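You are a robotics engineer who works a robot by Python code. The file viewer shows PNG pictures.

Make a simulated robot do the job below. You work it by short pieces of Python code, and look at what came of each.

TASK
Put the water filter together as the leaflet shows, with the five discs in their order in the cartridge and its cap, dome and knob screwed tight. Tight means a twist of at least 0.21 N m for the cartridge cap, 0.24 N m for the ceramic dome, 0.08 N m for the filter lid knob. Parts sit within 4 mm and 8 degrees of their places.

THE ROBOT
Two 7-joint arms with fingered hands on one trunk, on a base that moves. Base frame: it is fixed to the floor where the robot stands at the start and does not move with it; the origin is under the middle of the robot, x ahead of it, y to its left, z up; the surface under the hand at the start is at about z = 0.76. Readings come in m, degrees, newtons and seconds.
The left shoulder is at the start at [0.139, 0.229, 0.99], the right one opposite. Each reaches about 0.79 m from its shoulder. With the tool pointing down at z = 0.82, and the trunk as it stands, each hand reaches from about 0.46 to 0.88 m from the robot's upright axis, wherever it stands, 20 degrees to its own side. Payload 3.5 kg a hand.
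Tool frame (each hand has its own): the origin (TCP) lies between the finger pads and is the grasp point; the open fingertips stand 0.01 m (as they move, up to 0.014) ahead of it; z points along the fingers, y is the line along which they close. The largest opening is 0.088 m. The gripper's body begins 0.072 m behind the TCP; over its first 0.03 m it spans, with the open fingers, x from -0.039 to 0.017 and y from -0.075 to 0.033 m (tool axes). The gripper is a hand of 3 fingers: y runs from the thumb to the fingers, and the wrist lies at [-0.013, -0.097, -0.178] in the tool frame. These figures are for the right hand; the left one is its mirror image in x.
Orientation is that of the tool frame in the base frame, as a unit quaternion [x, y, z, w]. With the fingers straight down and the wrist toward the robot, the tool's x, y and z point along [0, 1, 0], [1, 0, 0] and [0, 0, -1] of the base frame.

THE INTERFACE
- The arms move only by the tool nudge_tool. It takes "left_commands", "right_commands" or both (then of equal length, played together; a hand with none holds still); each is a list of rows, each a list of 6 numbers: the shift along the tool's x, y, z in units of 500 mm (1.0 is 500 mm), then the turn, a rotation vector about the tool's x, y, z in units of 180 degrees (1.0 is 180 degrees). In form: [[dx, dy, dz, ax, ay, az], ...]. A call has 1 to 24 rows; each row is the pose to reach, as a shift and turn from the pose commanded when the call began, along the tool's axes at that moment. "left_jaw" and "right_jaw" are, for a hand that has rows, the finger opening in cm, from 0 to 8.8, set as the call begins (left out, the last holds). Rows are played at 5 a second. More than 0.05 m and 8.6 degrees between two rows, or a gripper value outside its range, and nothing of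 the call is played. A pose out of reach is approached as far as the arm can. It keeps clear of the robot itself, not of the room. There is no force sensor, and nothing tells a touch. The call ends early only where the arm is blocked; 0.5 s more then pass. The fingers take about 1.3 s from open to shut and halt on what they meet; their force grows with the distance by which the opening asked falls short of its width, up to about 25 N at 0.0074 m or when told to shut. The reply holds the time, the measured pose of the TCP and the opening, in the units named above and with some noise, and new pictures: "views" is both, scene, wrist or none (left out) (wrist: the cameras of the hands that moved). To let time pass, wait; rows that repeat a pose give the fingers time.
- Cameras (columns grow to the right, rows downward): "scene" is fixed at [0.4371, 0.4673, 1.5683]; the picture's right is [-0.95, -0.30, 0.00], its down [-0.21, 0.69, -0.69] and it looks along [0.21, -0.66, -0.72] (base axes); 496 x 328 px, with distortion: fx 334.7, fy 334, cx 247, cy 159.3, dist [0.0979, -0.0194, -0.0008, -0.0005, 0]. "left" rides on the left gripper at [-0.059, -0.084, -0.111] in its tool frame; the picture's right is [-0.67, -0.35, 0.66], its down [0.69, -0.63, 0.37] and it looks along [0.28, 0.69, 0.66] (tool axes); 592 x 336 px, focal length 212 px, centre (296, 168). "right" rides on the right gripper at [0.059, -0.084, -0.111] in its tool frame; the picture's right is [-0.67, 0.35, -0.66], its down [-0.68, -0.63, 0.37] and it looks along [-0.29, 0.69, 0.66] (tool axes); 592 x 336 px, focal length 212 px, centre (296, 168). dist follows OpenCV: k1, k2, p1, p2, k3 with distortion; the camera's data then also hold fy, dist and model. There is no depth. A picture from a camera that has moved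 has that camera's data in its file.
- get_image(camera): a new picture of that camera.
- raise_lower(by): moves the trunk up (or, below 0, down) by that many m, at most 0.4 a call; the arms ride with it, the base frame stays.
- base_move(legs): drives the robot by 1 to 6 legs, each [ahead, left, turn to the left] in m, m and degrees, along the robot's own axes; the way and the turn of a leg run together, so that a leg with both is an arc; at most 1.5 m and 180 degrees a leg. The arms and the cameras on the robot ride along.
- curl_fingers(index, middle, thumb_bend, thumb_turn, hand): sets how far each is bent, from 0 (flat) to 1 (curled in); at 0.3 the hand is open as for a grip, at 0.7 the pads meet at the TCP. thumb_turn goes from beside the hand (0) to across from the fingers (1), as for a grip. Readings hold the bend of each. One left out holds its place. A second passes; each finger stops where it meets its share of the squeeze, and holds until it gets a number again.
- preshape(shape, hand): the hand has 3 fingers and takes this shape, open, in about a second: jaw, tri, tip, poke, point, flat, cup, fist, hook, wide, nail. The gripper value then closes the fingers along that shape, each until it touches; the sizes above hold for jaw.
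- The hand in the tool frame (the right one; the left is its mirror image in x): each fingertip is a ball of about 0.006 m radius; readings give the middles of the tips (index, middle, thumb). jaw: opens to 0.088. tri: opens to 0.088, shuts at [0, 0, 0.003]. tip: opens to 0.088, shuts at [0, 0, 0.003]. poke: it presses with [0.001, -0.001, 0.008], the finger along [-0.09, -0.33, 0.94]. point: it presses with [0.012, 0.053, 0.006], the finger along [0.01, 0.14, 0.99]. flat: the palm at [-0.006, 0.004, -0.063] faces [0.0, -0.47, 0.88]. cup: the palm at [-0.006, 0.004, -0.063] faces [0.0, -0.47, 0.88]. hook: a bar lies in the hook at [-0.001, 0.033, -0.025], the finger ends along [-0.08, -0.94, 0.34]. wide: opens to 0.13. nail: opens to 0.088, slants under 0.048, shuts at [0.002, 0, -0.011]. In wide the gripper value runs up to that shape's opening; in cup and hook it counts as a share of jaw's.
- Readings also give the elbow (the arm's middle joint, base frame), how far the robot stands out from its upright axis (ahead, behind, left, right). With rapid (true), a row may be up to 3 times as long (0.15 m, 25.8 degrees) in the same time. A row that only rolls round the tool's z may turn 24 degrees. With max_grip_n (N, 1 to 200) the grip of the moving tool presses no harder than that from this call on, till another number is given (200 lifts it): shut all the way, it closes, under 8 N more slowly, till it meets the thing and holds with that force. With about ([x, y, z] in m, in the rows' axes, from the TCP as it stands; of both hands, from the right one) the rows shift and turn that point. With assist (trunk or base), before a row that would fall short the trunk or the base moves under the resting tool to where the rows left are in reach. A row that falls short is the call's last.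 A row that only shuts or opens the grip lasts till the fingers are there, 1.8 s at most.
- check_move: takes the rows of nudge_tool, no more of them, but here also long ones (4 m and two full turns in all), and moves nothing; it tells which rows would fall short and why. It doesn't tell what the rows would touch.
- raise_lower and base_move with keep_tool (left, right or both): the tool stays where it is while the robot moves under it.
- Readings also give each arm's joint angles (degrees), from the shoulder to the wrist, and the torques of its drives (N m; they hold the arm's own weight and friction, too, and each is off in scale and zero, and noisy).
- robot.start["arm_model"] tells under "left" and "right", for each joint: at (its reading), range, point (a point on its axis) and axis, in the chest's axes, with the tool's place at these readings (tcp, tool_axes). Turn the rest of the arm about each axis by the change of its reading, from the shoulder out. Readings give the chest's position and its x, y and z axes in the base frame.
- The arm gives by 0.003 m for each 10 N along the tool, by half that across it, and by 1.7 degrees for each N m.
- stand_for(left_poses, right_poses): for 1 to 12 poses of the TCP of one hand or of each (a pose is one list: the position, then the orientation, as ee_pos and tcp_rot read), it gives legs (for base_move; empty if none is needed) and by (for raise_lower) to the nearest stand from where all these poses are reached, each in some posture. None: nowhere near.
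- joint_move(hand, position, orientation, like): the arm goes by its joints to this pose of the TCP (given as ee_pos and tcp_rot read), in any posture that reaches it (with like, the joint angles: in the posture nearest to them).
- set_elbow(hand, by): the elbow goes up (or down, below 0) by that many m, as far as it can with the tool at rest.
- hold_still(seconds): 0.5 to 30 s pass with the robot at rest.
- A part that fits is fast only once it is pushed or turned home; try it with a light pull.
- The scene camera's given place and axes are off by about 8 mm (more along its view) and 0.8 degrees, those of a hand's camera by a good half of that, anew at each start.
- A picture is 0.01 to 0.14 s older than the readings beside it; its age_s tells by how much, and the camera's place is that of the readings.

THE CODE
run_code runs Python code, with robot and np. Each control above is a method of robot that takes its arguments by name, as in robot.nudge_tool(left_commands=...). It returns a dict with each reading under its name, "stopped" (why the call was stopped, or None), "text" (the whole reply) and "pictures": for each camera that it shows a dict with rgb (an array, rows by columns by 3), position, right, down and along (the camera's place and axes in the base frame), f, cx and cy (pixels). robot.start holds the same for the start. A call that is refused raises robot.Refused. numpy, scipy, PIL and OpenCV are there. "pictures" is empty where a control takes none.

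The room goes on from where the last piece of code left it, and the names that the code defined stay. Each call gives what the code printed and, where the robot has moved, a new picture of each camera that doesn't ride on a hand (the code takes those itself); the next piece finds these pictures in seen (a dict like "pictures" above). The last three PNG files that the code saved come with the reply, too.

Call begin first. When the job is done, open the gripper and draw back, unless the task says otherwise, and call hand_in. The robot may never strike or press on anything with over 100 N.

Request:
begin()

```text
The code runs in /workdir/runs/start0.
time_s: 0.0
left_ee_pos: [0.4601, -0.0845, 1.1317]
left_tcp_rot: [0.707, 0.707, 0.001, 0.0]
left_grip_width: 0.0875
left_shape: jaw
left_bend: [0.3, 0.3, 0.3, 0.97]
left_fingertips: [[-0.0051, 0.0495, 0.0021], [0.0094, 0.0501, 0.0031], [-0.0007, -0.0496, 0.0007]]
left_joint angles: [169.9, 34.7, -90.0, 78.6, -105.3, 111.6, -138.6]
left_joint torques: [11.61, 7.75, 2.1, -5.23, -0.46, -0.28, 0.03]
left_elbow: [0.3008, 0.2049, 1.2453]
right_ee_pos: [0.3768, -0.4162, 1.1317]
right_tcp_rot: [0.707, 0.707, 0.0, -0.001]
right_grip_width: 0.0878
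right_shape: jaw
right_bend: [0.3, 0.3, 0.3, 0.97]
right_fingertips: [[0.0052, 0.0482, 0.0014], [-0.0095, 0.0502, 0.0036], [-0.0002, -0.0503, 0.0011]]
right_joint angles: [79.4, 143.7, -22.4, 101.1, 164.2, -102.3, 42.0]
right_joint torques: [0.19, 4.6, 3.56, -3.14, 0.0, 0.19, 0.05]
right_elbow: [0.046, -0.456, 1.1425]
trunk travel left (down, up): [-0.069, 0.386]
robot x, y, heading: [-0.0004, 0.0018, -0.0]
stands out: [0.524, 0.245, 0.284, 0.528]
chest position: [0.0884, -0.002, 0.971]
chest axes: [[0.9237, 0.0006, -0.3832], [0.0, 1.0, 0.0017], [0.3832, -0.0015, 0.9237]]
at 0 s; pictures: scene
```

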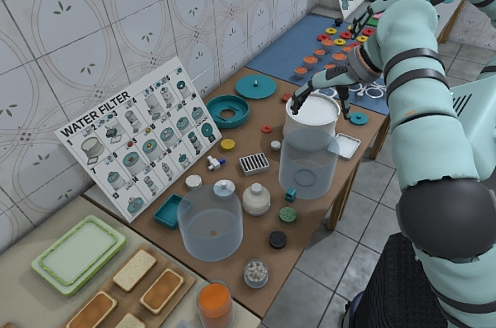

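```python
from PIL import Image
import cv2
print(robot.start.keys())
print(robot.start['arm_model'])
def save(p,name,s=2):
    im=Image.fromarray(p['rgb']); im=im.resize((im.width*s,im.height*s),Image.LANCZOS); im.save(name)
for c in ['scene','left','right']:
    r=robot.get_image(camera=c)
    p=r['pictures'][c]
    print(c,{k:v for k,v in p.items() if k!='rgb'})
    save(p,c+'.png',3 if c=='scene' else 2)
print(r['text'])
```

```text
dict_keys(['stopped', 'text', 'time_s', 'left_ee_pos', 'left_tcp_rot', 'left_grip_width', 'left_shape', 'left_bend', 'left_fingertips', 'left_joint angles', 'left_joint torques', 'left_elbow', 'right_ee_pos', 'right_tcp_rot', 'right_grip_width', 'right_shape', 'right_bend', 'right_fingertips', 'right_joint angles', 'right_joint torques', 'right_elbow', 'trunk travel left (down, up)', 'robot x, y, heading', 'stands out', 'chest position', 'chest axes', 'pictures', 'arm_model'])
{'left': {'at': [169.92, 34.75, -90.03, 78.64, -105.3, 111.59, -138.57], 'range': [[-66.0, 170.0], [-23.0, 147.0], [-147.0, 147.0], [2.0, 144.0], [-164.0, 164.0], [-164.0, 164.0], [-172.0, 172.0]], 'point': [[0.0364, 0.1746, -0.0001], [0.0397, 0.2304, 0.0376], [0.0545, 0.2315, 0.1267], [0.0905, 0.2052, 0.3348], [0.1024, 0.1219, 0.3808], [0.1187, -0.068, 0.4193], [0.1662, -0.0681, 0.3915]], 'axis': [[0.0004, -0.9558, -0.2941], [-0.9852, -0.0508, 0.1638], [-0.1633, -0.0122, -0.9865], [0.9852, 0.0513, -0.1638], [-0.0837, 0.9767, -0.1979], [-0.1419, 0.651, 0.7457], [-0.8632, 0.0018, 0.5048]], 'slides': [False, False, False, False, False, False, False], 'tcp': [0.2767, -0.0811, 0.2926], 'tool_axes': [[0.0008, 1.0, -0.0022], [0.9227, 0.0001, 0.3856], [0.3856, -0.0024, -0.9227]]}, 'right': {'at': [79.37, 143.72, -22.38, 101.09, 164.24, -102.27, 42.01], 'range': [[-66.0, 170.0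], [-23.0, 147.0], [-147.0, 147.0], [2.0, 144.0], [-164.0, 164.0], [-164.0, 164.0], [-172.0, 172.0]], 'point': [[0.0361, -0.1714, 0.0005], [0.0556, -0.234, 0.0161], [0.0026, -0.3003, 0.047], [-0.1075, -0.4541, 0.1445], [-0.0692, -0.4585, 0.2323], [0.0421, -0.4241, 0.3879], [0.0896, -0.4242, 0.3602]], 'axis': [[-0.0017, -0.9549, 0.297], [-0.1813, -0.2918, -0.9391], [-0.5867, -0.7343, 0.3414], [-0.6608, 0.6778, 0.3224], [0.5723, 0.1771, 0.8007], [0.7227, -0.6441, 0.2506], [0.864, -0.0029, -0.5035]], 'slides': [False, False, False, False, False, False, False], 'tcp': [0.2002, -0.412, 0.2614], 'tool_axes': [[0.0019, 1.0, -0.0025], [0.9221, -0.0008, 0.3871], [0.3871, -0.0031, -0.9221]]}}
scene {'position': array([0.4371, 0.4673, 1.5683]), 'right': array([-0.955 , -0.2967,  0.    ]), 'down': array([-0.2142,  0.6896, -0.6918]), 'along': array([ 0.2052, -0.6606, -0.7221]), 'f': 334.7, 'cx': 247.0, 'cy': 159.3, 'fy': 334.0, 'dist': array([ 0.0979, -0.0194, -0.0008, -0.0005,  0.    ]), 'model': 'radial', 'age_s': 0.047}
left {'position': array([ 0.3763, -0.1439,  1.2418]), 'right': array([-0.3505, -0.6684, -0.6562]), 'down': array([-0.6295,  0.6868, -0.3634]), 'along': array([ 0.6935,  0.2856, -0.6614]), 'f': 211.6, 'cx': 296.0, 'cy': 168.0, 'age_s': 0.048}
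right {'position': array([ 0.294 , -0.357 ,  1.2438]), 'right': array([ 0.3478, -0.6707,  0.6551]), 'down': array([-0.6305, -0.6844, -0.366 ]), 'along': array([ 0.6939, -0.2857, -0.6609]), 'f': 211.6, 'cx': 296.0, 'cy': 168.0, 'age_s': 0.033}
taken
at 0 s; pictures: scene.png, left.png, right.png
```

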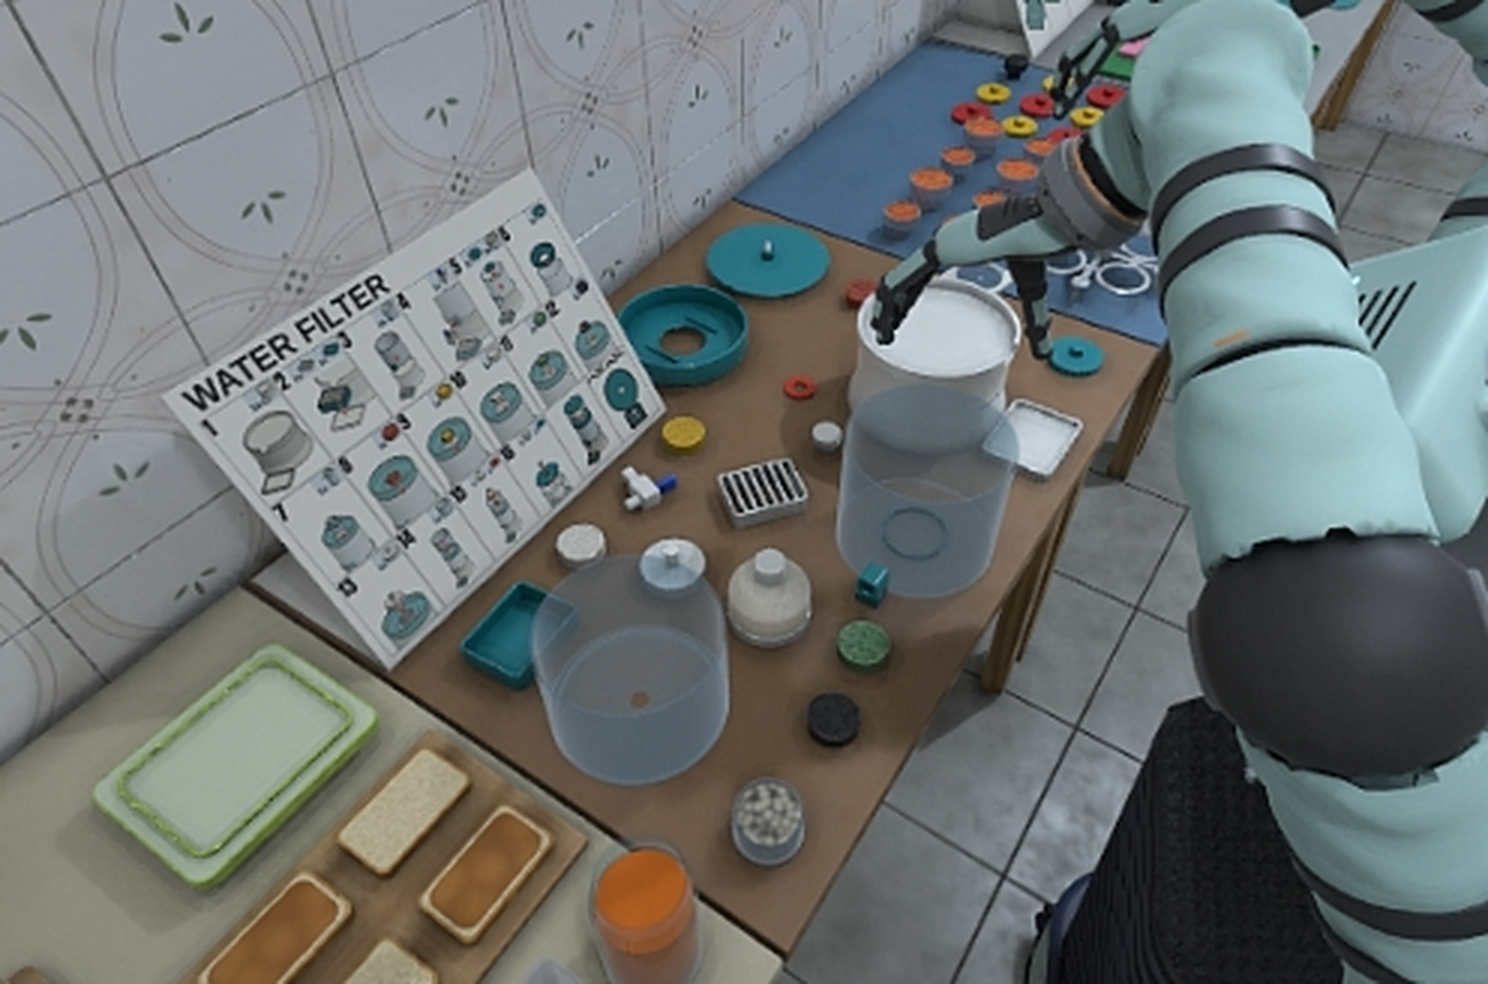

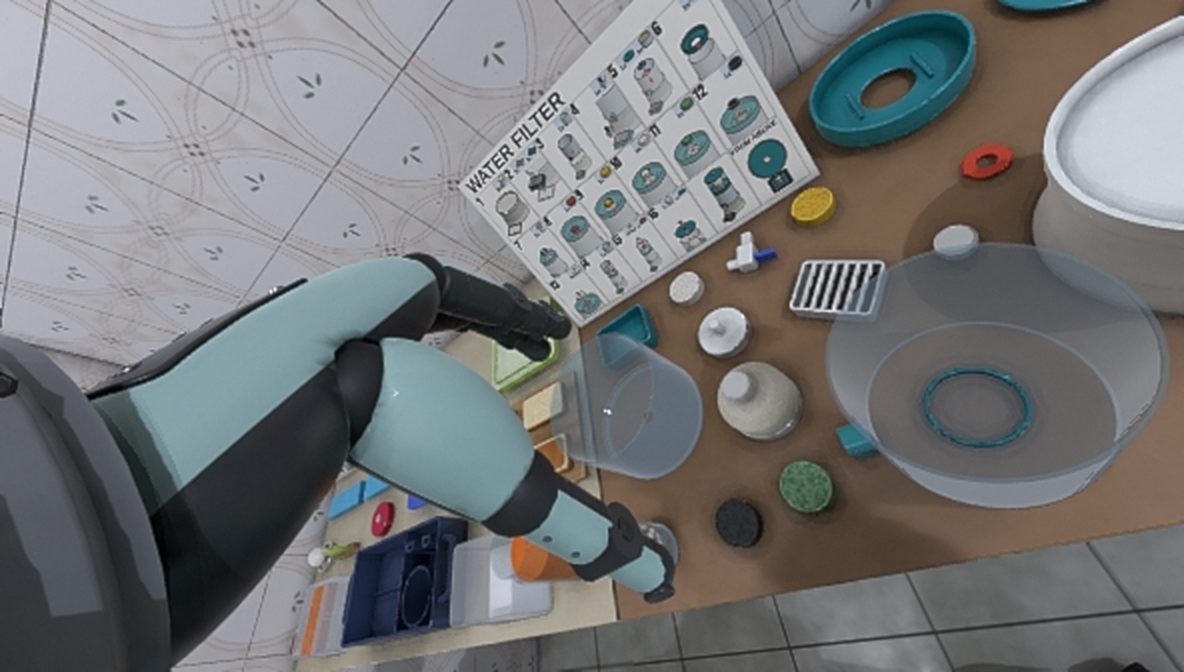

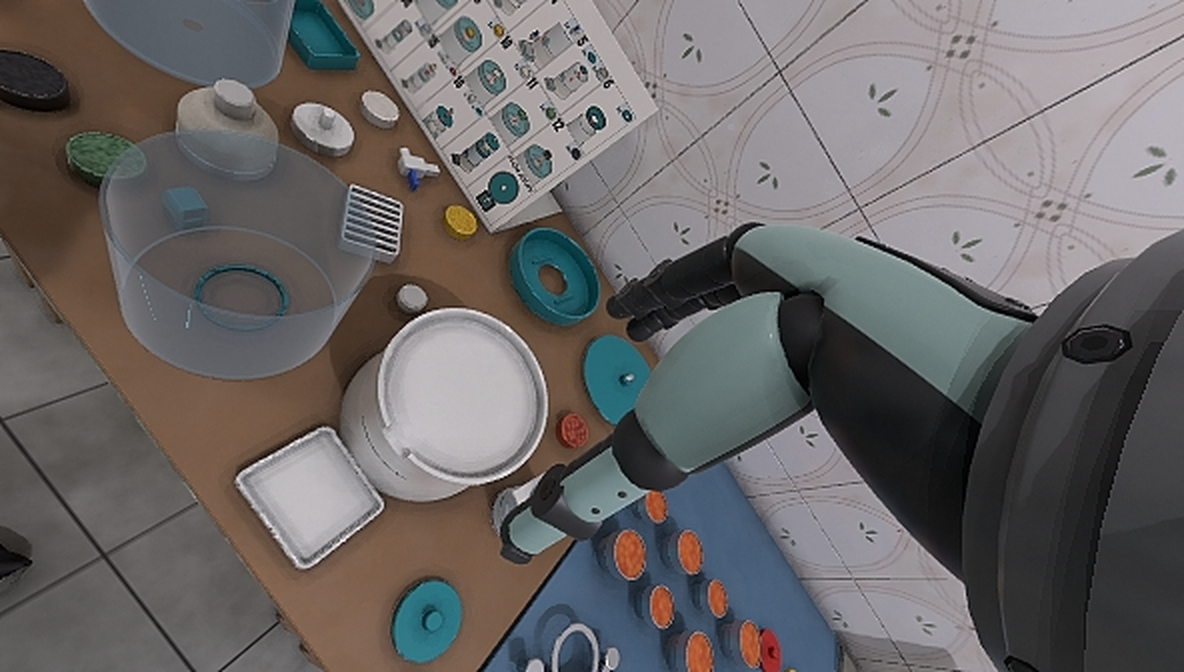

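```python
from scipy.spatial.transform import Rotation as Rot
from PIL import ImageDraw
np.set_printoptions(precision=4,suppress=True,linewidth=150)
def ray(p,u,v):
    if 'dist' in p and p['dist'] is not None:
        K=np.array([[p['f'],0,p['cx']],[0,p.get('fy',p['f']),p['cy']],[0,0,1]])
        x,y=cv2.undistortPoints(np.array([[[u,v]]],float),K,np.array(p['dist']))[0,0]
    else:
        x=(u-p['cx'])/p['f']; y=(v-p['cy'])/p['f']
    d=x*np.array(p['right'])+y*np.array(p['down'])+np.array(p['along'])
    return np.array(p['position']),d/np.linalg.norm(d)
def onz(p,u,v,z=0.76):
    o,d=ray(p,u,v); return o+d*(z-o[2])/d[2]
def proj(p,X):
    X=np.atleast_2d(np.array(X,float))-np.array(p['position'])
    c=np.stack([X@p['right'],X@p['down'],X@p['along']],1)
    x=c[:,0]/c[:,2]; y=c[:,1]/c[:,2]
    if 'dist' in p and p['dist'] is not None:
        k1,k2,p1,p2,k3=p['dist']; r2=x*x+y*y; f=1+k1*r2+k2*r2*r2+k3*r2**3
        x,y=x*f+2*p1*x*y+p2*(r2+2*x*x),y*f+p1*(r2+2*y*y)+2*p2*x*y
    return np.stack([x*p['f']+p['cx'],y*p.get('fy',p['f'])+p['cy']],1)
def tri(obs):
    A=np.zeros((3,3));b=np.zeros(3);rs=[]
    for p,u,v in obs:
        o,d=ray(p,u,v);M=np.eye(3)-np.outer(d,d);A+=M;b+=M@o;rs.append((o,M))
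    X=np.linalg.solve(A,b)
    return X,np.array([np.linalg.norm(M@(X-o)) for o,M in rs])
def pic(c): return robot.get_image(camera=c)['pictures'][c]
S0=pic('scene');L0=pic('left');R0=pic('right')
for n,(u,v) in dict(leafBL=(390,665),leafBR=(665,412),collar=(683,345),lid=(768,262),yellow=(684,438),white=(581,548),green=(863,650),black=(833,724),stones=(768,835),dome=(768,615),cap=(672,570),tap=(645,492),grid=(762,500),tray=(510,640),upper=(640,700),lower=(914,534),lever=(872,590),nut=(826,440),washer=(799,388),red=(860,296),smalllid=(1076,358),plate=(1035,440),tabFL=(785,955),tabFR=(1160,350),tabBR=(735,203)).items():
    print(n,onz(S0,u/3,v/3))
print(tri([(S0,163/3,397/3),(L0,459/2,181/2)]))
print(tri([(S0,528/3,168/3),(R0,657/2,107/2)]))
print(tri([(S0,665/3,412/3),(R0,491/2,232/2),(L0,820/2,175/2)]))
print(tri([(S0,684/3,433/3),(R0,461/2,220/2),(L0,813/2,203/2)]))
print(tri([(S0,799/3,386/3),(L0,987/2,160/2)]))
```

```text
leafBL [0.9078 0.0568 0.76  ]
leafBR [ 0.7853 -0.3491  0.76  ]
collar [ 0.807  -0.4745  0.76  ]
lid [ 0.7548 -0.6828  0.76  ]
yellow [ 0.7489 -0.3138  0.76  ]
white [ 0.7959 -0.1259  0.76  ]
green [ 0.488  -0.0891  0.76  ]
black [ 0.4969 -0.0037  0.76  ]
stones [0.5243 0.1113 0.76  ]
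dome [ 0.5859 -0.1012  0.76  ]
cap [ 0.6954 -0.1263  0.76  ]
tap [ 0.7612 -0.2203  0.76  ]
grid [ 0.635 -0.247  0.76 ]
tray [ 0.8143 -0.0004  0.76  ]
upper [0.6714 0.0248 0.76  ]
lower [ 0.4681 -0.2478  0.76  ]
lever [ 0.4947 -0.1619  0.76  ]
nut [ 0.591  -0.3593  0.76  ]
washer [ 0.6444 -0.4382  0.76  ]
red [ 0.6147 -0.6429  0.76  ]
smalllid [ 0.3304 -0.593   0.76  ]
plate [ 0.3625 -0.4297  0.76  ]
tabFL [0.4866 0.1956 0.76  ]
tabFR [ 0.2338 -0.6379  0.76  ]
tabBR [ 0.8447 -0.8147  0.76  ]
(array([1.0542, 0.0183, 1.0271]), array([0.0039, 0.0039]))
(array([ 0.923 , -0.3686,  1.0371]), array([0.0027, 0.0027]))
(array([ 0.7761, -0.327 ,  0.7795]), array([0.0018, 0.0056, 0.0072]))
(array([ 0.7395, -0.2897,  0.7911]), array([0.0012, 0.0042, 0.005 ]))
(array([ 0.6313, -0.3954,  0.7961]), array([0.0055, 0.0055]))
at 0 s; pictures: none, as the robot has not moved
```

```python
import time
from scipy.spatial.transform import Slerp
class St: pass
st=St(); st.r=robot.start
def meas(h,r=None):
    r=r or st.r
    return np.array(r[h+'_ee_pos'],float),Rot.from_quat(r[h+'_tcp_rot']).as_matrix()
cmd={h:meas(h) for h in ('left','right')}
def upd(r):
    if 'left_ee_pos' in r: st.r=r
    return r
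def sync(h=None,n=1):
    ps={'left':[],'right':[]};Rs={'left':[],'right':[]}
    for i in range(n):
        upd(robot.hold_still(seconds=0.5))
        for k in ps: a,b=meas(k);ps[k].append(a);Rs[k].append(b)
    for k in ([h] if h else ps):
        cmd[k]=(np.mean(ps[k],0),Rot.from_matrix(np.array(Rs[k])).mean().as_matrix())
def Rz(a): return Rot.from_euler('z',a,degrees=True).as_matrix()
def Ry(a): return Rot.from_euler('y',a,degrees=True).as_matrix()
def Rx(a): return Rot.from_euler('x',a,degrees=True).as_matrix()
RD=np.array([[0,1,0],[1,0,0],[0,0,-1.]]).T
def down(yaw=0,pitch=0,roll=0):
    # pitch>0: fingers tilt forward (away from the wrist side)
    return Rz(yaw)@Ry(-pitch)@Rx(roll)@RD
def ang(A,B): return np.degrees(np.linalg.norm(Rot.from_matrix(A.T@B).as_rotvec()))
def interp(p0,R0,p1,R1,step=0.03,astep=7.0):
    n=int(max(1,np.ceil(np.linalg.norm(p1-p0)/step-1e-6),np.ceil(ang(R0,R1)/astep-1e-6)))
    rv=Rot.from_matrix(R0.T@R1).as_rotvec()
    return [(p0+(p1-p0)*i/n,R0@Rot.from_rotvec(rv*i/n).as_matrix()) for i in range(1,n+1)]
def torows(h,poses):
    p0,R0=cmd[h]
    return [list(map(float,np.r_[R0.T@(p-p0)/0.5,Rot.from_matrix(R0.T@R).as_rotvec()/np.pi])) for p,R in poses]
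def rep(h):
    p,R=meas(h); r=st.r
    print(h,'p',p,'err mm',np.round((p-cmd[h][0])*1000,1),'deg %.1f'%ang(R,cmd[h][1]),'w',r[h+'_grip_width'],'q',r[h+'_joint angles'],'t',r['time_s'])
def play(h,poses,jaw=None,quiet=False,**kw):
    ok=True
    for i in range(0,len(poses),24):
        ch=poses[i:i+24]
        a={h+'_commands':torows(h,ch)}
        if jaw is not None and i==0: a[h+'_jaw']=float(jaw)
        r=upd(robot.nudge_tool(**a,**kw))
        cmd[h]=(ch[-1][0].copy(),ch[-1][1].copy())
        if r['stopped']:
            print('STOPPED',r['stopped']); rep(h); cmd[h]=meas(h); ok=False; break
    if not quiet and ok: rep(h)
    return ok
def go(h,p=None,R=None,jaw=None,step=0.03,astep=7.0,d=None,**kw):
    p0,R0=cmd[h]
    p=p0 if p is None else np.array(p,float)
    if d is not None: p=p+np.array(d,float)
    R=R0 if R is None else R
    return play(h,interp(p0,R0,p,R,step,astep),jaw,**kw)
def chk(h,poses):
    r=robot.check_move(**{h+'_commands':torows(h,[(np.array(p,float),R) for p,R in poses])})
    return r['text']
CAM={'left':(np.array([-0.059,-0.084,-0.111]),),'right':(np.array([0.059,-0.084,-0.111]),)}
for h,P in (('left',L0),('right',R0)):
    p,R=meas(h)
    CAM[h]=(R.T@(P['position']-p),R.T@np.stack([P['right'],P['down'],P['along']],1))
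    print(CAM[h])
print(chk('left',[([0.68,-0.05,1.03],down(-20,15))]))
print(chk('left',[([0.72,0.0,1.03],down(-20,25))]))
```

```text
(array([-0.0592, -0.0836, -0.1103]), array([[-0.6693,  0.6863,  0.2847],
       [-0.3514, -0.63  ,  0.6926],
       [ 0.6548,  0.3635,  0.6628]]))
(array([ 0.0594, -0.083 , -0.1119]), array([[-0.6698, -0.6849, -0.2866],
       [ 0.3469, -0.63  ,  0.6948],
       [-0.6565,  0.3659,  0.6595]]))
every row is in reach
left fingertips at the last pose, as now bent (base frame): [[0.722, -0.07, 1.042], [0.728, -0.058, 1.041], [0.633, -0.033, 1.017]]
every row is in reach
left fingertips at the last pose, as now bent (base frame): [[0.759, -0.019, 1.05], [0.765, -0.007, 1.049], [0.676, 0.016, 1.009]]
at 0 s; pictures: scene
```

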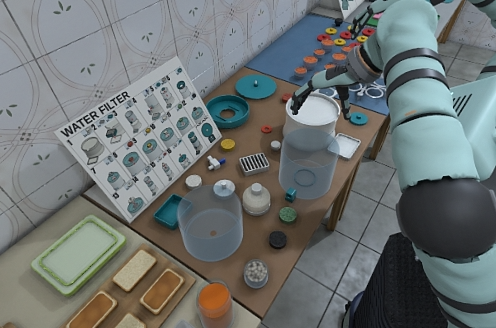

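```python
def viewpose(h,R,target,dist,uv=None):
    if uv is None: uv=(420,160) if h=='left' else (172,160)
    c,M=CAM[h]
    d=M@np.array([(uv[0]-296)/211.6,(uv[1]-168)/211.6,1]); d/=np.linalg.norm(d)
    cam=np.array(target)-dist*(R@d)
    return cam-R@c
R=down(-17,30)
p=viewpose('left',R,[0.915,-0.155,0.905],0.30); print(p)
print(chk('left',[(p+[0,0,0.05],R),(p,R)]))
go('left',p+[-0.03,0,0.05],R,jaw=0)
go('left',p,R)
L1=pic('left'); save(L1,'left.png',3)
```

```text
[ 0.8273 -0.0301  1.0166]
every row is in reach
left fingertips at the last pose, as now bent (base frame): [[0.866, -0.047, 1.04], [0.871, -0.034, 1.04], [0.785, -0.017, 0.992]]
left p [ 0.7949 -0.03    1.0682] err mm [-2.4  0.1  1.6] deg 0.3 w 0.0001 q [134.0, 33.1, -81.5, 50.1, -125.1, 55.4, -151.6] t 3.6
left p [ 0.8278 -0.0299  1.0179] err mm [0.5 0.2 1.3] deg 0.2 w 0.0001 q [128.8, 28.1, -81.1, 41.6, -124.2, 48.5, -153.0] t 4.7
at 5 s; pictures: scene, left.png
```

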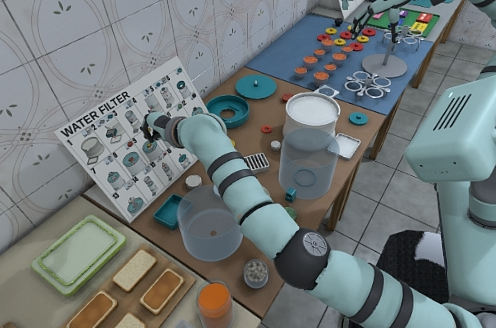

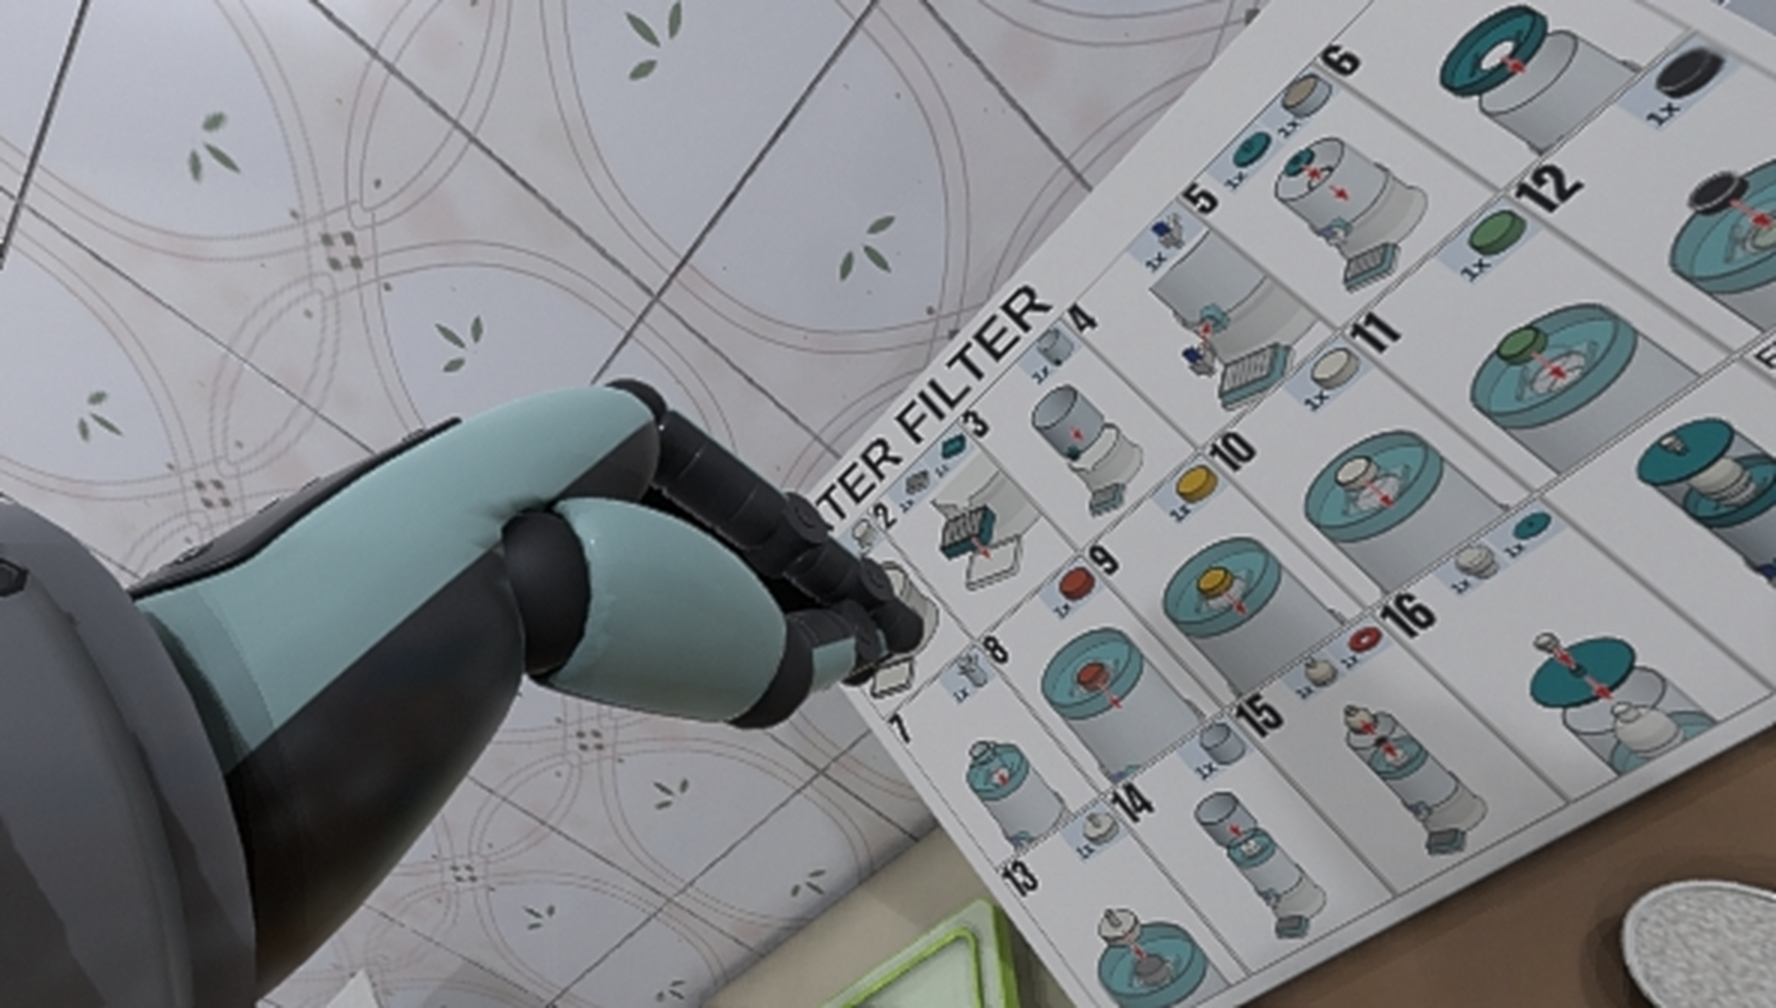

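```python
def rect(p,O,U,V,w,h,res,interp_=cv2.INTER_CUBIC):
    nx,ny=int(w/res),int(h/res)
    a,b=np.meshgrid((np.arange(nx)+.5)*res,(np.arange(ny)+.5)*res)
    X=np.array(O)+a.reshape(-1,1)*np.array(U)+b.reshape(-1,1)*np.array(V)
    uv=proj(p,X).astype(np.float32).reshape(ny,nx,2)
    return cv2.remap(p['rgb'].astype(np.float32),uv[...,0],uv[...,1],interp_).clip(0,255).astype(np.uint8)
def picavg(c,n=4):
    ps=[pic(c) for i in range(n)]
    p=dict(ps[0]); p['rgb']=np.mean([q['rgb'] for q in ps],0).round().astype(np.uint8)
    p['position']=np.mean([q['position'] for q in ps],0)
    M=Rot.from_matrix(np.array([np.stack([q['right'],q['down'],q['along']],1) for q in ps])).mean().as_matrix()
    p['right'],p['down'],p['along']=M.T
    return p
TL=np.array([1.054,0.018,1.030]);TR=np.array([0.923,-0.369,1.032]);BR=np.array([0.776,-0.327,0.778])
LU=(TR-TL)/np.linalg.norm(TR-TL); LV=BR-TR; LV-=LU*(LU@LV); LV/=np.linalg.norm(LV)
LN=-np.cross(LU,LV); print(LU,LV,LN)
a=pic('left');b=pic('left'); print(np.std(a['rgb'].astype(float)-b['rgb']),a['position'],b['position'])
R=down(-25,30)
for (u,v) in [(0.34,0.09),(0.34,0.21),(0.2,0.21),(0.2,0.09),(0.08,0.09),(0.08,0.21)]:
    p=viewpose('left',R,TL+u*LU+v*LV,0.21); print(u,v,p,LN@(p-TL),chk('left',[(p,R)]))
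```

```text
[-0.3206 -0.9472  0.0049] [-0.4893  0.1612 -0.8571] [-0.811   0.2772  0.5152]
1.2665420651535273 [ 0.6862 -0.05    1.0726] [ 0.6862 -0.05    1.0726]
0.34 0.09 [ 0.8945 -0.1945  1.0166] 0.06349309996816621 left hand would fall short: row 1 (row 1: joint 7 at its end (1 is at the shoulder); short by 0.149 m and 7.0 degrees; no clear posture reaches the last pose from here; it does with the base 0.2 m ahead and 0.0 to the left; with assist the robot looks for a place from which the rows are in reach)
left fingertips at the last pose, as now bent (base frame): [[0.89, -0.198, 1.015], [0.898, -0.185, 1.016], [0.894, -0.192, 1.018]]
0.34 0.21 [ 0.8358 -0.1752  0.9137] 0.06349309996816631 left hand would fall short: row 1 (row 1: the arm is stretched; short by 0.096 m and 4.0 degrees; no clear posture reaches the last pose from here; it does with the base 0.1 m ahead and 0.0 to the left; with assist the robot looks for a place from which the rows are in reach)
left fingertips at the last pose, as now bent (base frame): [[0.831, -0.179, 0.912], [0.839, -0.166, 0.913], [0.836, -0.173, 0.915]]
0.2 0.21 [ 0.8807 -0.0426  0.913 ] 0.06349309996816623 left hand would fall short: row 1 (row 1: joint 7 at its end (1 is at the shoulder); short by 0.05 m and 4.0 degrees; the last pose is in reach with the trunk moved by -0.05 m; with assist the robot looks for a place from which the rows are in reach)
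left fingertips at the last pose, as now bent (base frame): [[0.876, -0.046, 0.911], [0.884, -0.033, 0.912], [0.88, -0.04, 0.914]]
0.2 0.09 [ 0.9394 -0.0619  1.0159] 0.0634930999681661 left hand would fall short: row 1 (row 1: joint 7 at its end (1 is at the shoulder); short by 0.097 m and 6.0 degrees; no clear posture reaches the last pose from here; it does with the base 0.2 m ahead and 0.0 to the left; with assist the robot looks for a place from which the rows are in reach)
left fingertips at the last pose, as now bent (base frame): [[0.935, -0.065, 1.014], [0.943, -0.052, 1.015], [0.939, -0.06, 1.017]]
0.08 0.09 [0.9779 0.0518 1.0153] 0.06349309996816606 left hand would fall short: row 1 (row 1: joint 7 at its end (1 is at the shoulder); short by 0.145 m and 7.0 degrees; no clear posture reaches the last pose from here; it does with the base 0.2 m ahead and 0.0 to the left; with assist the robot looks for a place from which the rows are in reach)
left fingertips at the last pose, as now bent (base frame): [[0.973, 0.048, 1.013], [0.981, 0.061, 1.014], [0.978, 0.054, 1.016]]
0.08 0.21 [0.9192 0.0711 0.9124] 0.06349309996816618 left hand would fall short: row 1 (row 1: joint 7 at its end (1 is at the shoulder); short by 0.097 m and 5.0 degrees; no clear posture reaches the last pose from here; it does with the base 0.1 m ahead and 0.0 to the left; with assist the robot looks for a place from which the rows are in reach)
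left fingertips at the last pose, as now bent (base frame): [[0.915, 0.068, 0.91], [0.922, 0.08, 0.911], [0.919, 0.073, 0.914]]
at 5 s; pictures: scene
```

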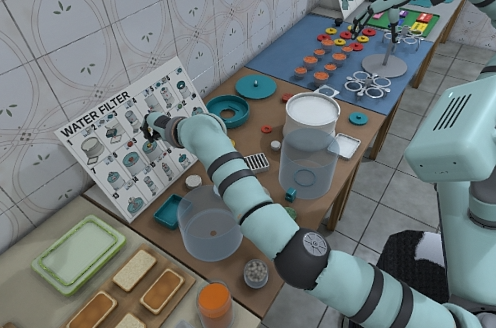

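```python
print(onz(S0,995/3,690/3,0),onz(S0,1120/3,480/3,0), onz(S0,1170/3,705/3,0.3))
go('left',[0.70,0.03,1.08],down(-5,30))
def base(legs,**kw):
    r=upd(robot.base_move(legs=legs,**kw)); print(r['stopped'],r['robot x, y, heading'],r['stands out']); sync(n=2); return r
r=base([[0,0,-17],[0.10,0,0]])
print(st.r['text'])
save(pic('scene'),'scene.png',2)
```

```text
[ 0.2941 -0.6003  0.    ] [ 0.1093 -1.2009  0.    ] [ 0.086  -0.4472  0.3   ]
left p [0.6991 0.0313 1.0815] err mm [-0.9  1.3  1.5] deg 0.3 w 0.0001 q [142.7, 52.2, -88.5, 88.4, -141.2, 77.3, -128.5] t 6.4
None [0.0952, -0.0289, -17.0] [0.72, 0.263, 0.375, 0.528]
time_s: 10.2
left_ee_pos: [0.7722, -0.2069, 1.0799]
left_tcp_rot: [0.803, 0.538, 0.143, 0.214]
left_grip_width: 0.0001
left_shape: jaw
left_bend: [0.72, 0.72, 0.76, 1.0]
left_fingertips: [[-0.0052, -0.0016, 0.0012], [0.0102, -0.0005, 0.0013], [0.0014, 0.0014, 0.0005]]
left_joint angles: [142.7, 52.2, -88.5, 88.3, -141.1, 77.4, -128.7]
left_joint torques: [17.84, 4.13, 3.83, -3.25, -0.61, -0.34, 0.08]
left_elbow: [0.5552, 0.1535, 1.1519]
right_ee_pos: [0.3328, -0.5381, 1.1319]
right_tcp_rot: [0.806, 0.592, 0.001, -0.001]
right_grip_width: 0.0879
right_shape: jaw
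right_bend: [0.3, 0.3, 0.3, 0.97]
right_fingertips: [[0.0052, 0.0482, 0.0014], [-0.0095, 0.0502, 0.0036], [-0.0002, -0.0503, 0.0011]]
right_joint angles: [79.6, 143.8, -22.7, 101.1, 164.3, -102.3, 41.9]
right_joint torques: [0.39, 5.01, 3.53, -3.03, -0.02, 0.21, 0.02]
right_elbow: [0.0021, -0.4784, 1.1443]
trunk travel left (down, up): [-0.069, 0.386]
robot x, y, heading: [0.095, -0.0288, -17.0]
stands out: [0.721, 0.263, 0.375, 0.528]
chest position: [0.1811, -0.0581, 0.9711]
chest axes: [[0.8821, -0.2733, -0.3837], [0.2964, 0.9551, 0.0011], [0.3662, -0.1147, 0.9234]]
at 10 s; pictures: scene, scene.png
```

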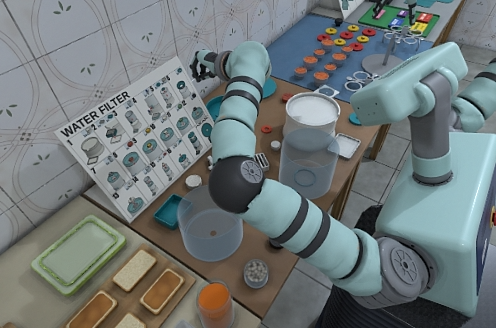

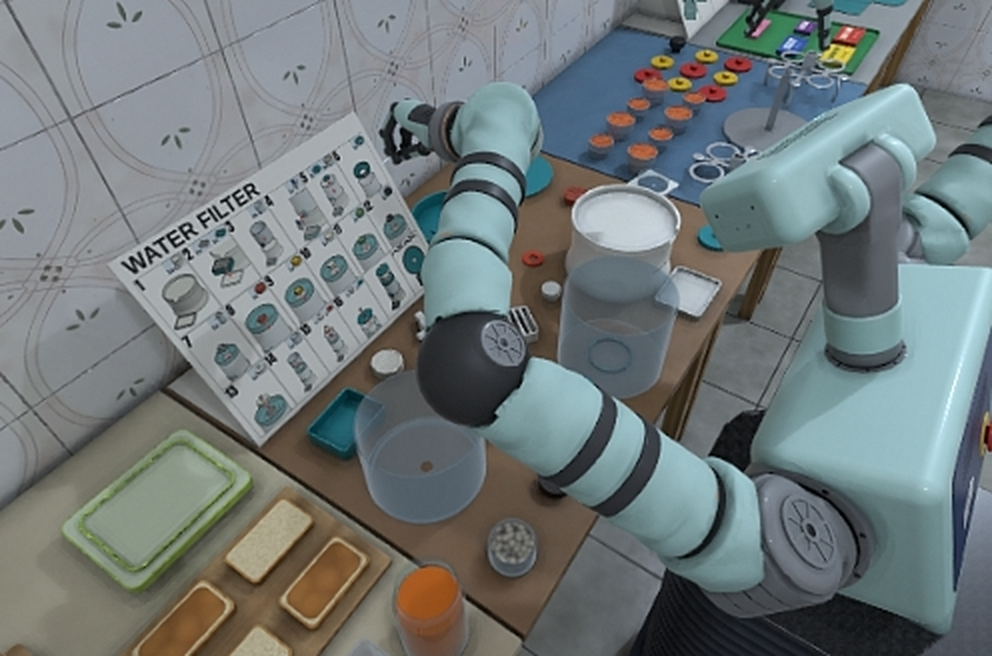

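```python
for yaw,pitch in [(-25,20),(-35,25),(-15,20)]:
  R=down(yaw,pitch)
  for (u,v) in [(0.34,0.09),(0.34,0.21),(0.2,0.21),(0.2,0.09),(0.08,0.09),(0.08,0.21)]:
    p=viewpose('left',R,TL+u*LU+v*LV,0.225); print(yaw,pitch,u,v,p,round(LN@(p-TL),3),chk('left',[(p,R)]).split('\n')[0][:130])
```

```text
-25 20 0.34 0.09 [ 0.8959 -0.1932  1.0339] 0.072 every row is in reach
-25 20 0.34 0.21 [ 0.8372 -0.1739  0.9311] 0.072 every row is in reach
-25 20 0.2 0.21 [ 0.8821 -0.0413  0.9304] 0.072 every row is in reach
-25 20 0.2 0.09 [ 0.9408 -0.0606  1.0332] 0.072 every row is in reach
-25 20 0.08 0.09 [0.9793 0.053  1.0326] 0.072 left hand would fall short: row 1 (row 1: joint 7 at its end (1 is at the shoulder); short by 0.061 m and 2.0 degrees; another pos
-25 20 0.08 0.21 [0.9205 0.0724 0.9298] 0.072 every row is in reach
-35 25 0.34 0.09 [ 0.9072 -0.19    1.0297] 0.061 every row is in reach
-35 25 0.34 0.21 [ 0.8485 -0.1706  0.9268] 0.061 every row is in reach
-35 25 0.2 0.21 [ 0.8933 -0.038   0.9261] 0.061 every row is in reach
-35 25 0.2 0.09 [ 0.9521 -0.0573  1.029 ] 0.061 left hand would fall short: row 1 (row 1: joint 7 at its end (1 is at the shoulder); short by 0.032 m and 2.0 degrees; another pos
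-35 25 0.08 0.09 [0.9905 0.0563 1.0284] 0.061 left hand would fall short: row 1 (row 1: joint 7 at its end (1 is at the shoulder); short by 0.105 m and 4.0 degrees; another pos
-35 25 0.08 0.21 [0.9318 0.0757 0.9255] 0.061 left hand would fall short: row 1 (row 1: joint 7 at its end (1 is at the shoulder); short by 0.04 m and 2.0 degrees; another post
-15 20 0.34 0.09 [ 0.8793 -0.1956  1.0339] 0.085 every row is in reach
-15 20 0.34 0.21 [ 0.8205 -0.1762  0.9311] 0.085 every row is in reach
-15 20 0.2 0.21 [ 0.8654 -0.0436  0.9304] 0.085 every row is in reach
-15 20 0.2 0.09 [ 0.9241 -0.063   1.0332] 0.085 every row is in reach
-15 20 0.08 0.09 [0.9626 0.0507 1.0326] 0.085 every row is in reach
-15 20 0.08 0.21 [0.9039 0.07   0.9298] 0.085 every row is in reach
at 10 s; pictures: scene
```

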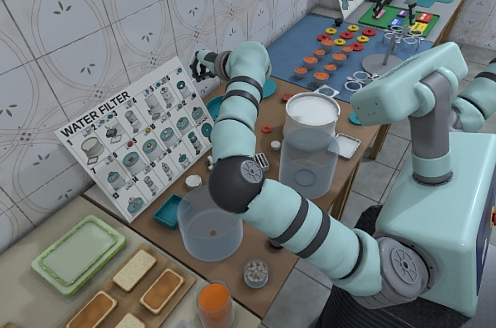

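```python
R=down(-15,20)
LV_={}
for (u,v) in [(0.34,0.09),(0.34,0.21),(0.2,0.21),(0.08,0.21),(0.08,0.09),(0.2,0.09)]:
    p=viewpose('left',R,TL+u*LU+v*LV,0.215)
    if not go('left',p,R): break
    robot.hold_still(seconds=0.5)
    LV_[(u,v)]=picavg('left',4)
def leafimg(k,w=0.19,h=0.17,res=0.00022):
    u,v=k
    return rect(LV_[k],TL+(u-w/2)*LU+(v-h/2)*LV,LU,LV,w,h,res)
def enh(a,lo=1,hi=99.5):
    a=a.astype(float); l,h=np.percentile(a,lo),np.percentile(a,hi); return ((a-l)/(h-l)*255).clip(0,255).astype(np.uint8)
Image.fromarray(np.hstack([enh(leafimg((0.08,0.09))),enh(leafimg((0.08,0.21)))])).save('a.png')
Image.fromarray(np.hstack([enh(leafimg((0.2,0.09))),enh(leafimg((0.2,0.21)))])).save('b.png')
Image.fromarray(np.hstack([enh(leafimg((0.34,0.09))),enh(leafimg((0.34,0.21)))])).save('c.png')
```

```text
left p [ 0.8852 -0.1994  1.0279] err mm [-0.7 -0.9  0.9] deg 0.5 w 0.0001 q [134.2, 39.0, -88.7, 52.3, -128.6, 70.4, -146.3] t 11.8
left p [ 0.8269 -0.178   0.9258] err mm [-0.3  1.2  1.6] deg 0.2 w 0.0001 q [129.4, 50.3, -94.4, 85.9, -144.4, 73.2, -119.9] t 13.7
left p [ 0.872  -0.0468  0.9238] err mm [-0.1 -0.2  0.3] deg 0.3 w 0.0001 q [124.6, 70.0, -93.5, 92.3, -139.4, 61.9, -127.6] t 15.7
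left p [0.9102 0.0676 0.9227] err mm [-0.3  0.5 -0.2] deg 0.3 w 0.0001 q [119.5, 82.1, -91.8, 87.2, -126.2, 49.4, -142.5] t 17.6
left p [0.9697 0.0464 1.0269] err mm [ 0.4 -1.3  1.1] deg 0.4 w 0.0001 q [127.6, 65.8, -88.2, 53.2, -108.4, 58.0, -172.8] t 19.3
left p [ 0.9309 -0.0658  1.0275] err mm [0.1 0.1 1.2] deg 0.2 w 0.0001 q [132.4, 57.1, -92.0, 60.5, -119.5, 62.5, -153.9] t 21.2
at 22 s; pictures: scene, a.png, b.png, c.png
```

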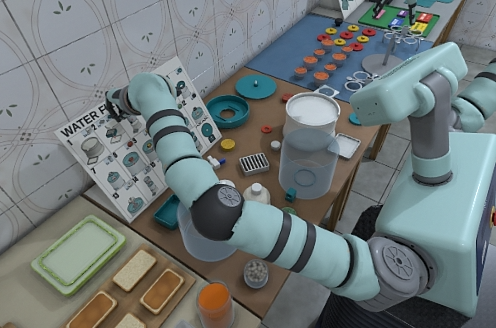

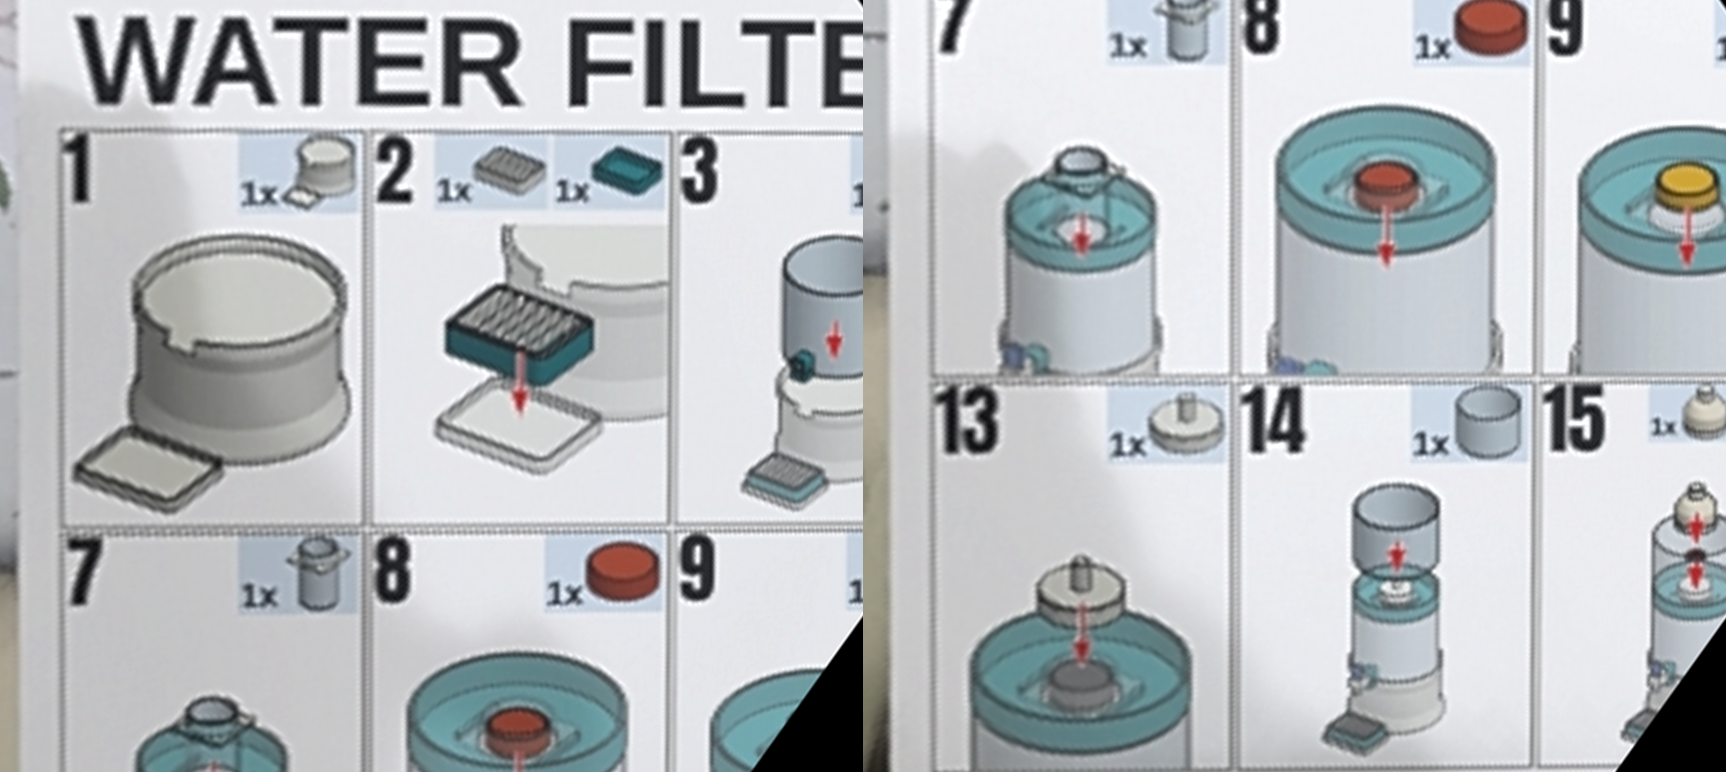

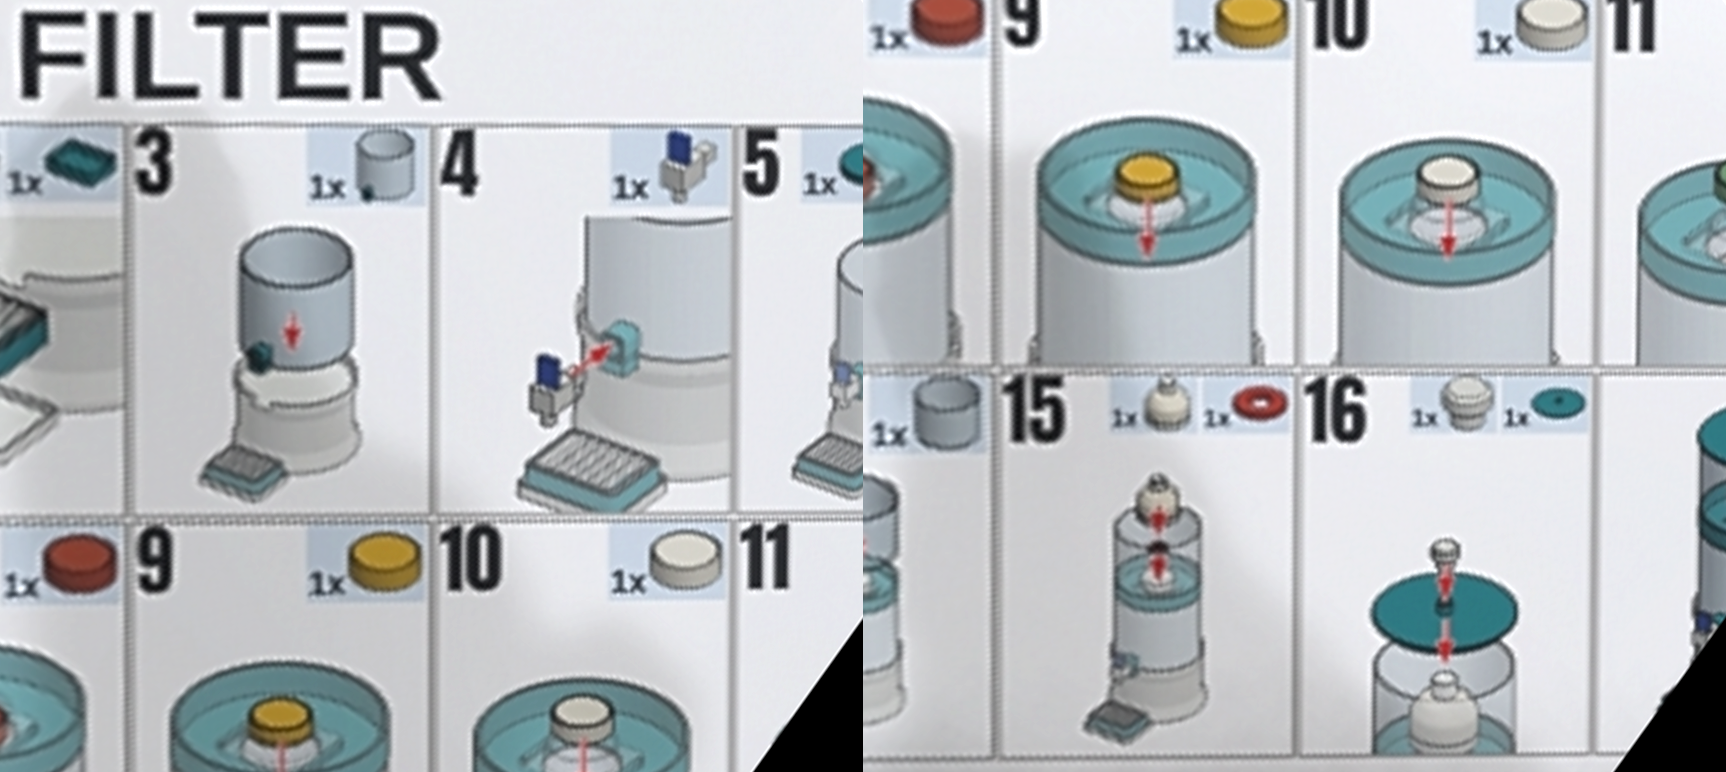

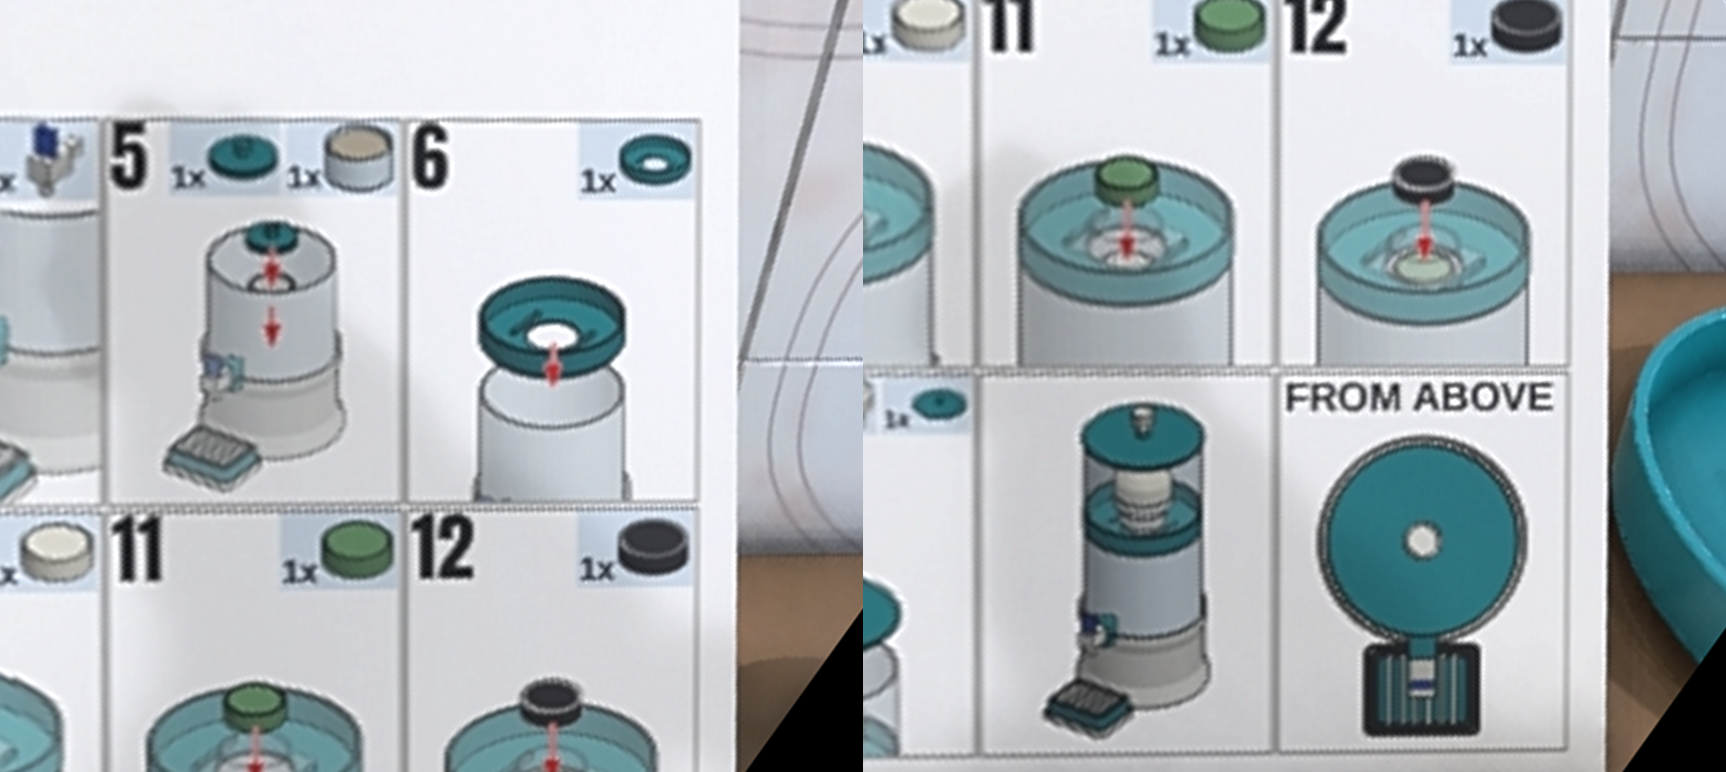

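```python
go('left',[0.80,-0.03,1.10],down(-15,10))
A=[]
for i in range(8):
    r=upd(robot.hold_still(seconds=0.5)); p=pic('left')
    A.append(np.r_[r['left_ee_pos'],p['position'],p['along'],r['left_grip_width'],r['left_joint torques']])
A=np.array(A);print(A); print(A.std(0))
print(r['left_tcp_rot'], repr(p['position'].tolist()))
```

```text
left p [ 0.8003 -0.0301  1.101 ] err mm [ 0.3 -0.1  1. ] deg 0.4 w 0.0001 q [149.4, 69.5, -94.8, 81.4, -116.4, 87.6, -159.0] t 23.4
[[ 0.8004 -0.0301  1.101   0.6863 -0.0613  1.196   0.8469  0.0684 -0.5274  0.0001 14.55   -1.24    3.57   -3.16   -0.34   -0.49    0.06  ]
 [ 0.8    -0.0305  1.1007  0.6859 -0.0617  1.1957  0.8468  0.0684 -0.5274  0.0001 15.08   -0.44    3.21   -3.18   -0.34   -0.51    0.02  ]
 [ 0.8001 -0.0305  1.1006  0.686  -0.0617  1.1956  0.8468  0.0685 -0.5275  0.0001 15.15   -0.5     3.46   -2.92   -0.31   -0.45    0.07  ]
 [ 0.8001 -0.0305  1.1006  0.686  -0.0617  1.1956  0.8467  0.0684 -0.5276  0.0001 15.4    -0.57    3.35   -3.19   -0.35   -0.44   -0.01  ]
 [ 0.8001 -0.0305  1.1006  0.686  -0.0617  1.1956  0.8468  0.0684 -0.5275  0.0001 15.13   -0.72    3.44   -3.19   -0.35   -0.42    0.03  ]
 [ 0.8001 -0.0305  1.1006  0.686  -0.0617  1.1956  0.8467  0.0684 -0.5276  0.0001 15.03   -0.54    3.44   -2.92   -0.38   -0.46    0.01  ]
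 [ 0.8001 -0.0305  1.1006  0.686  -0.0617  1.1956  0.8468  0.0684 -0.5275  0.0001 14.99   -0.41    3.2    -3.09   -0.39   -0.45    0.04  ]
 [ 0.8001 -0.0305  1.1006  0.686  -0.0617  1.1956  0.8468  0.0684 -0.5276  0.0001 15.26   -0.75    3.34   -3.05   -0.41   -0.47    0.02  ]]
[0.0001 0.0001 0.0001 0.0001 0.0001 0.0001 0.0001 0.     0.0001 0.     0.2328 0.2514 0.1191 0.1074 0.0302 0.0267 0.0245]
[0.79, 0.606, 0.055, 0.071] [0.686, -0.0617, 1.1956]
at 27 s; pictures: scene
```

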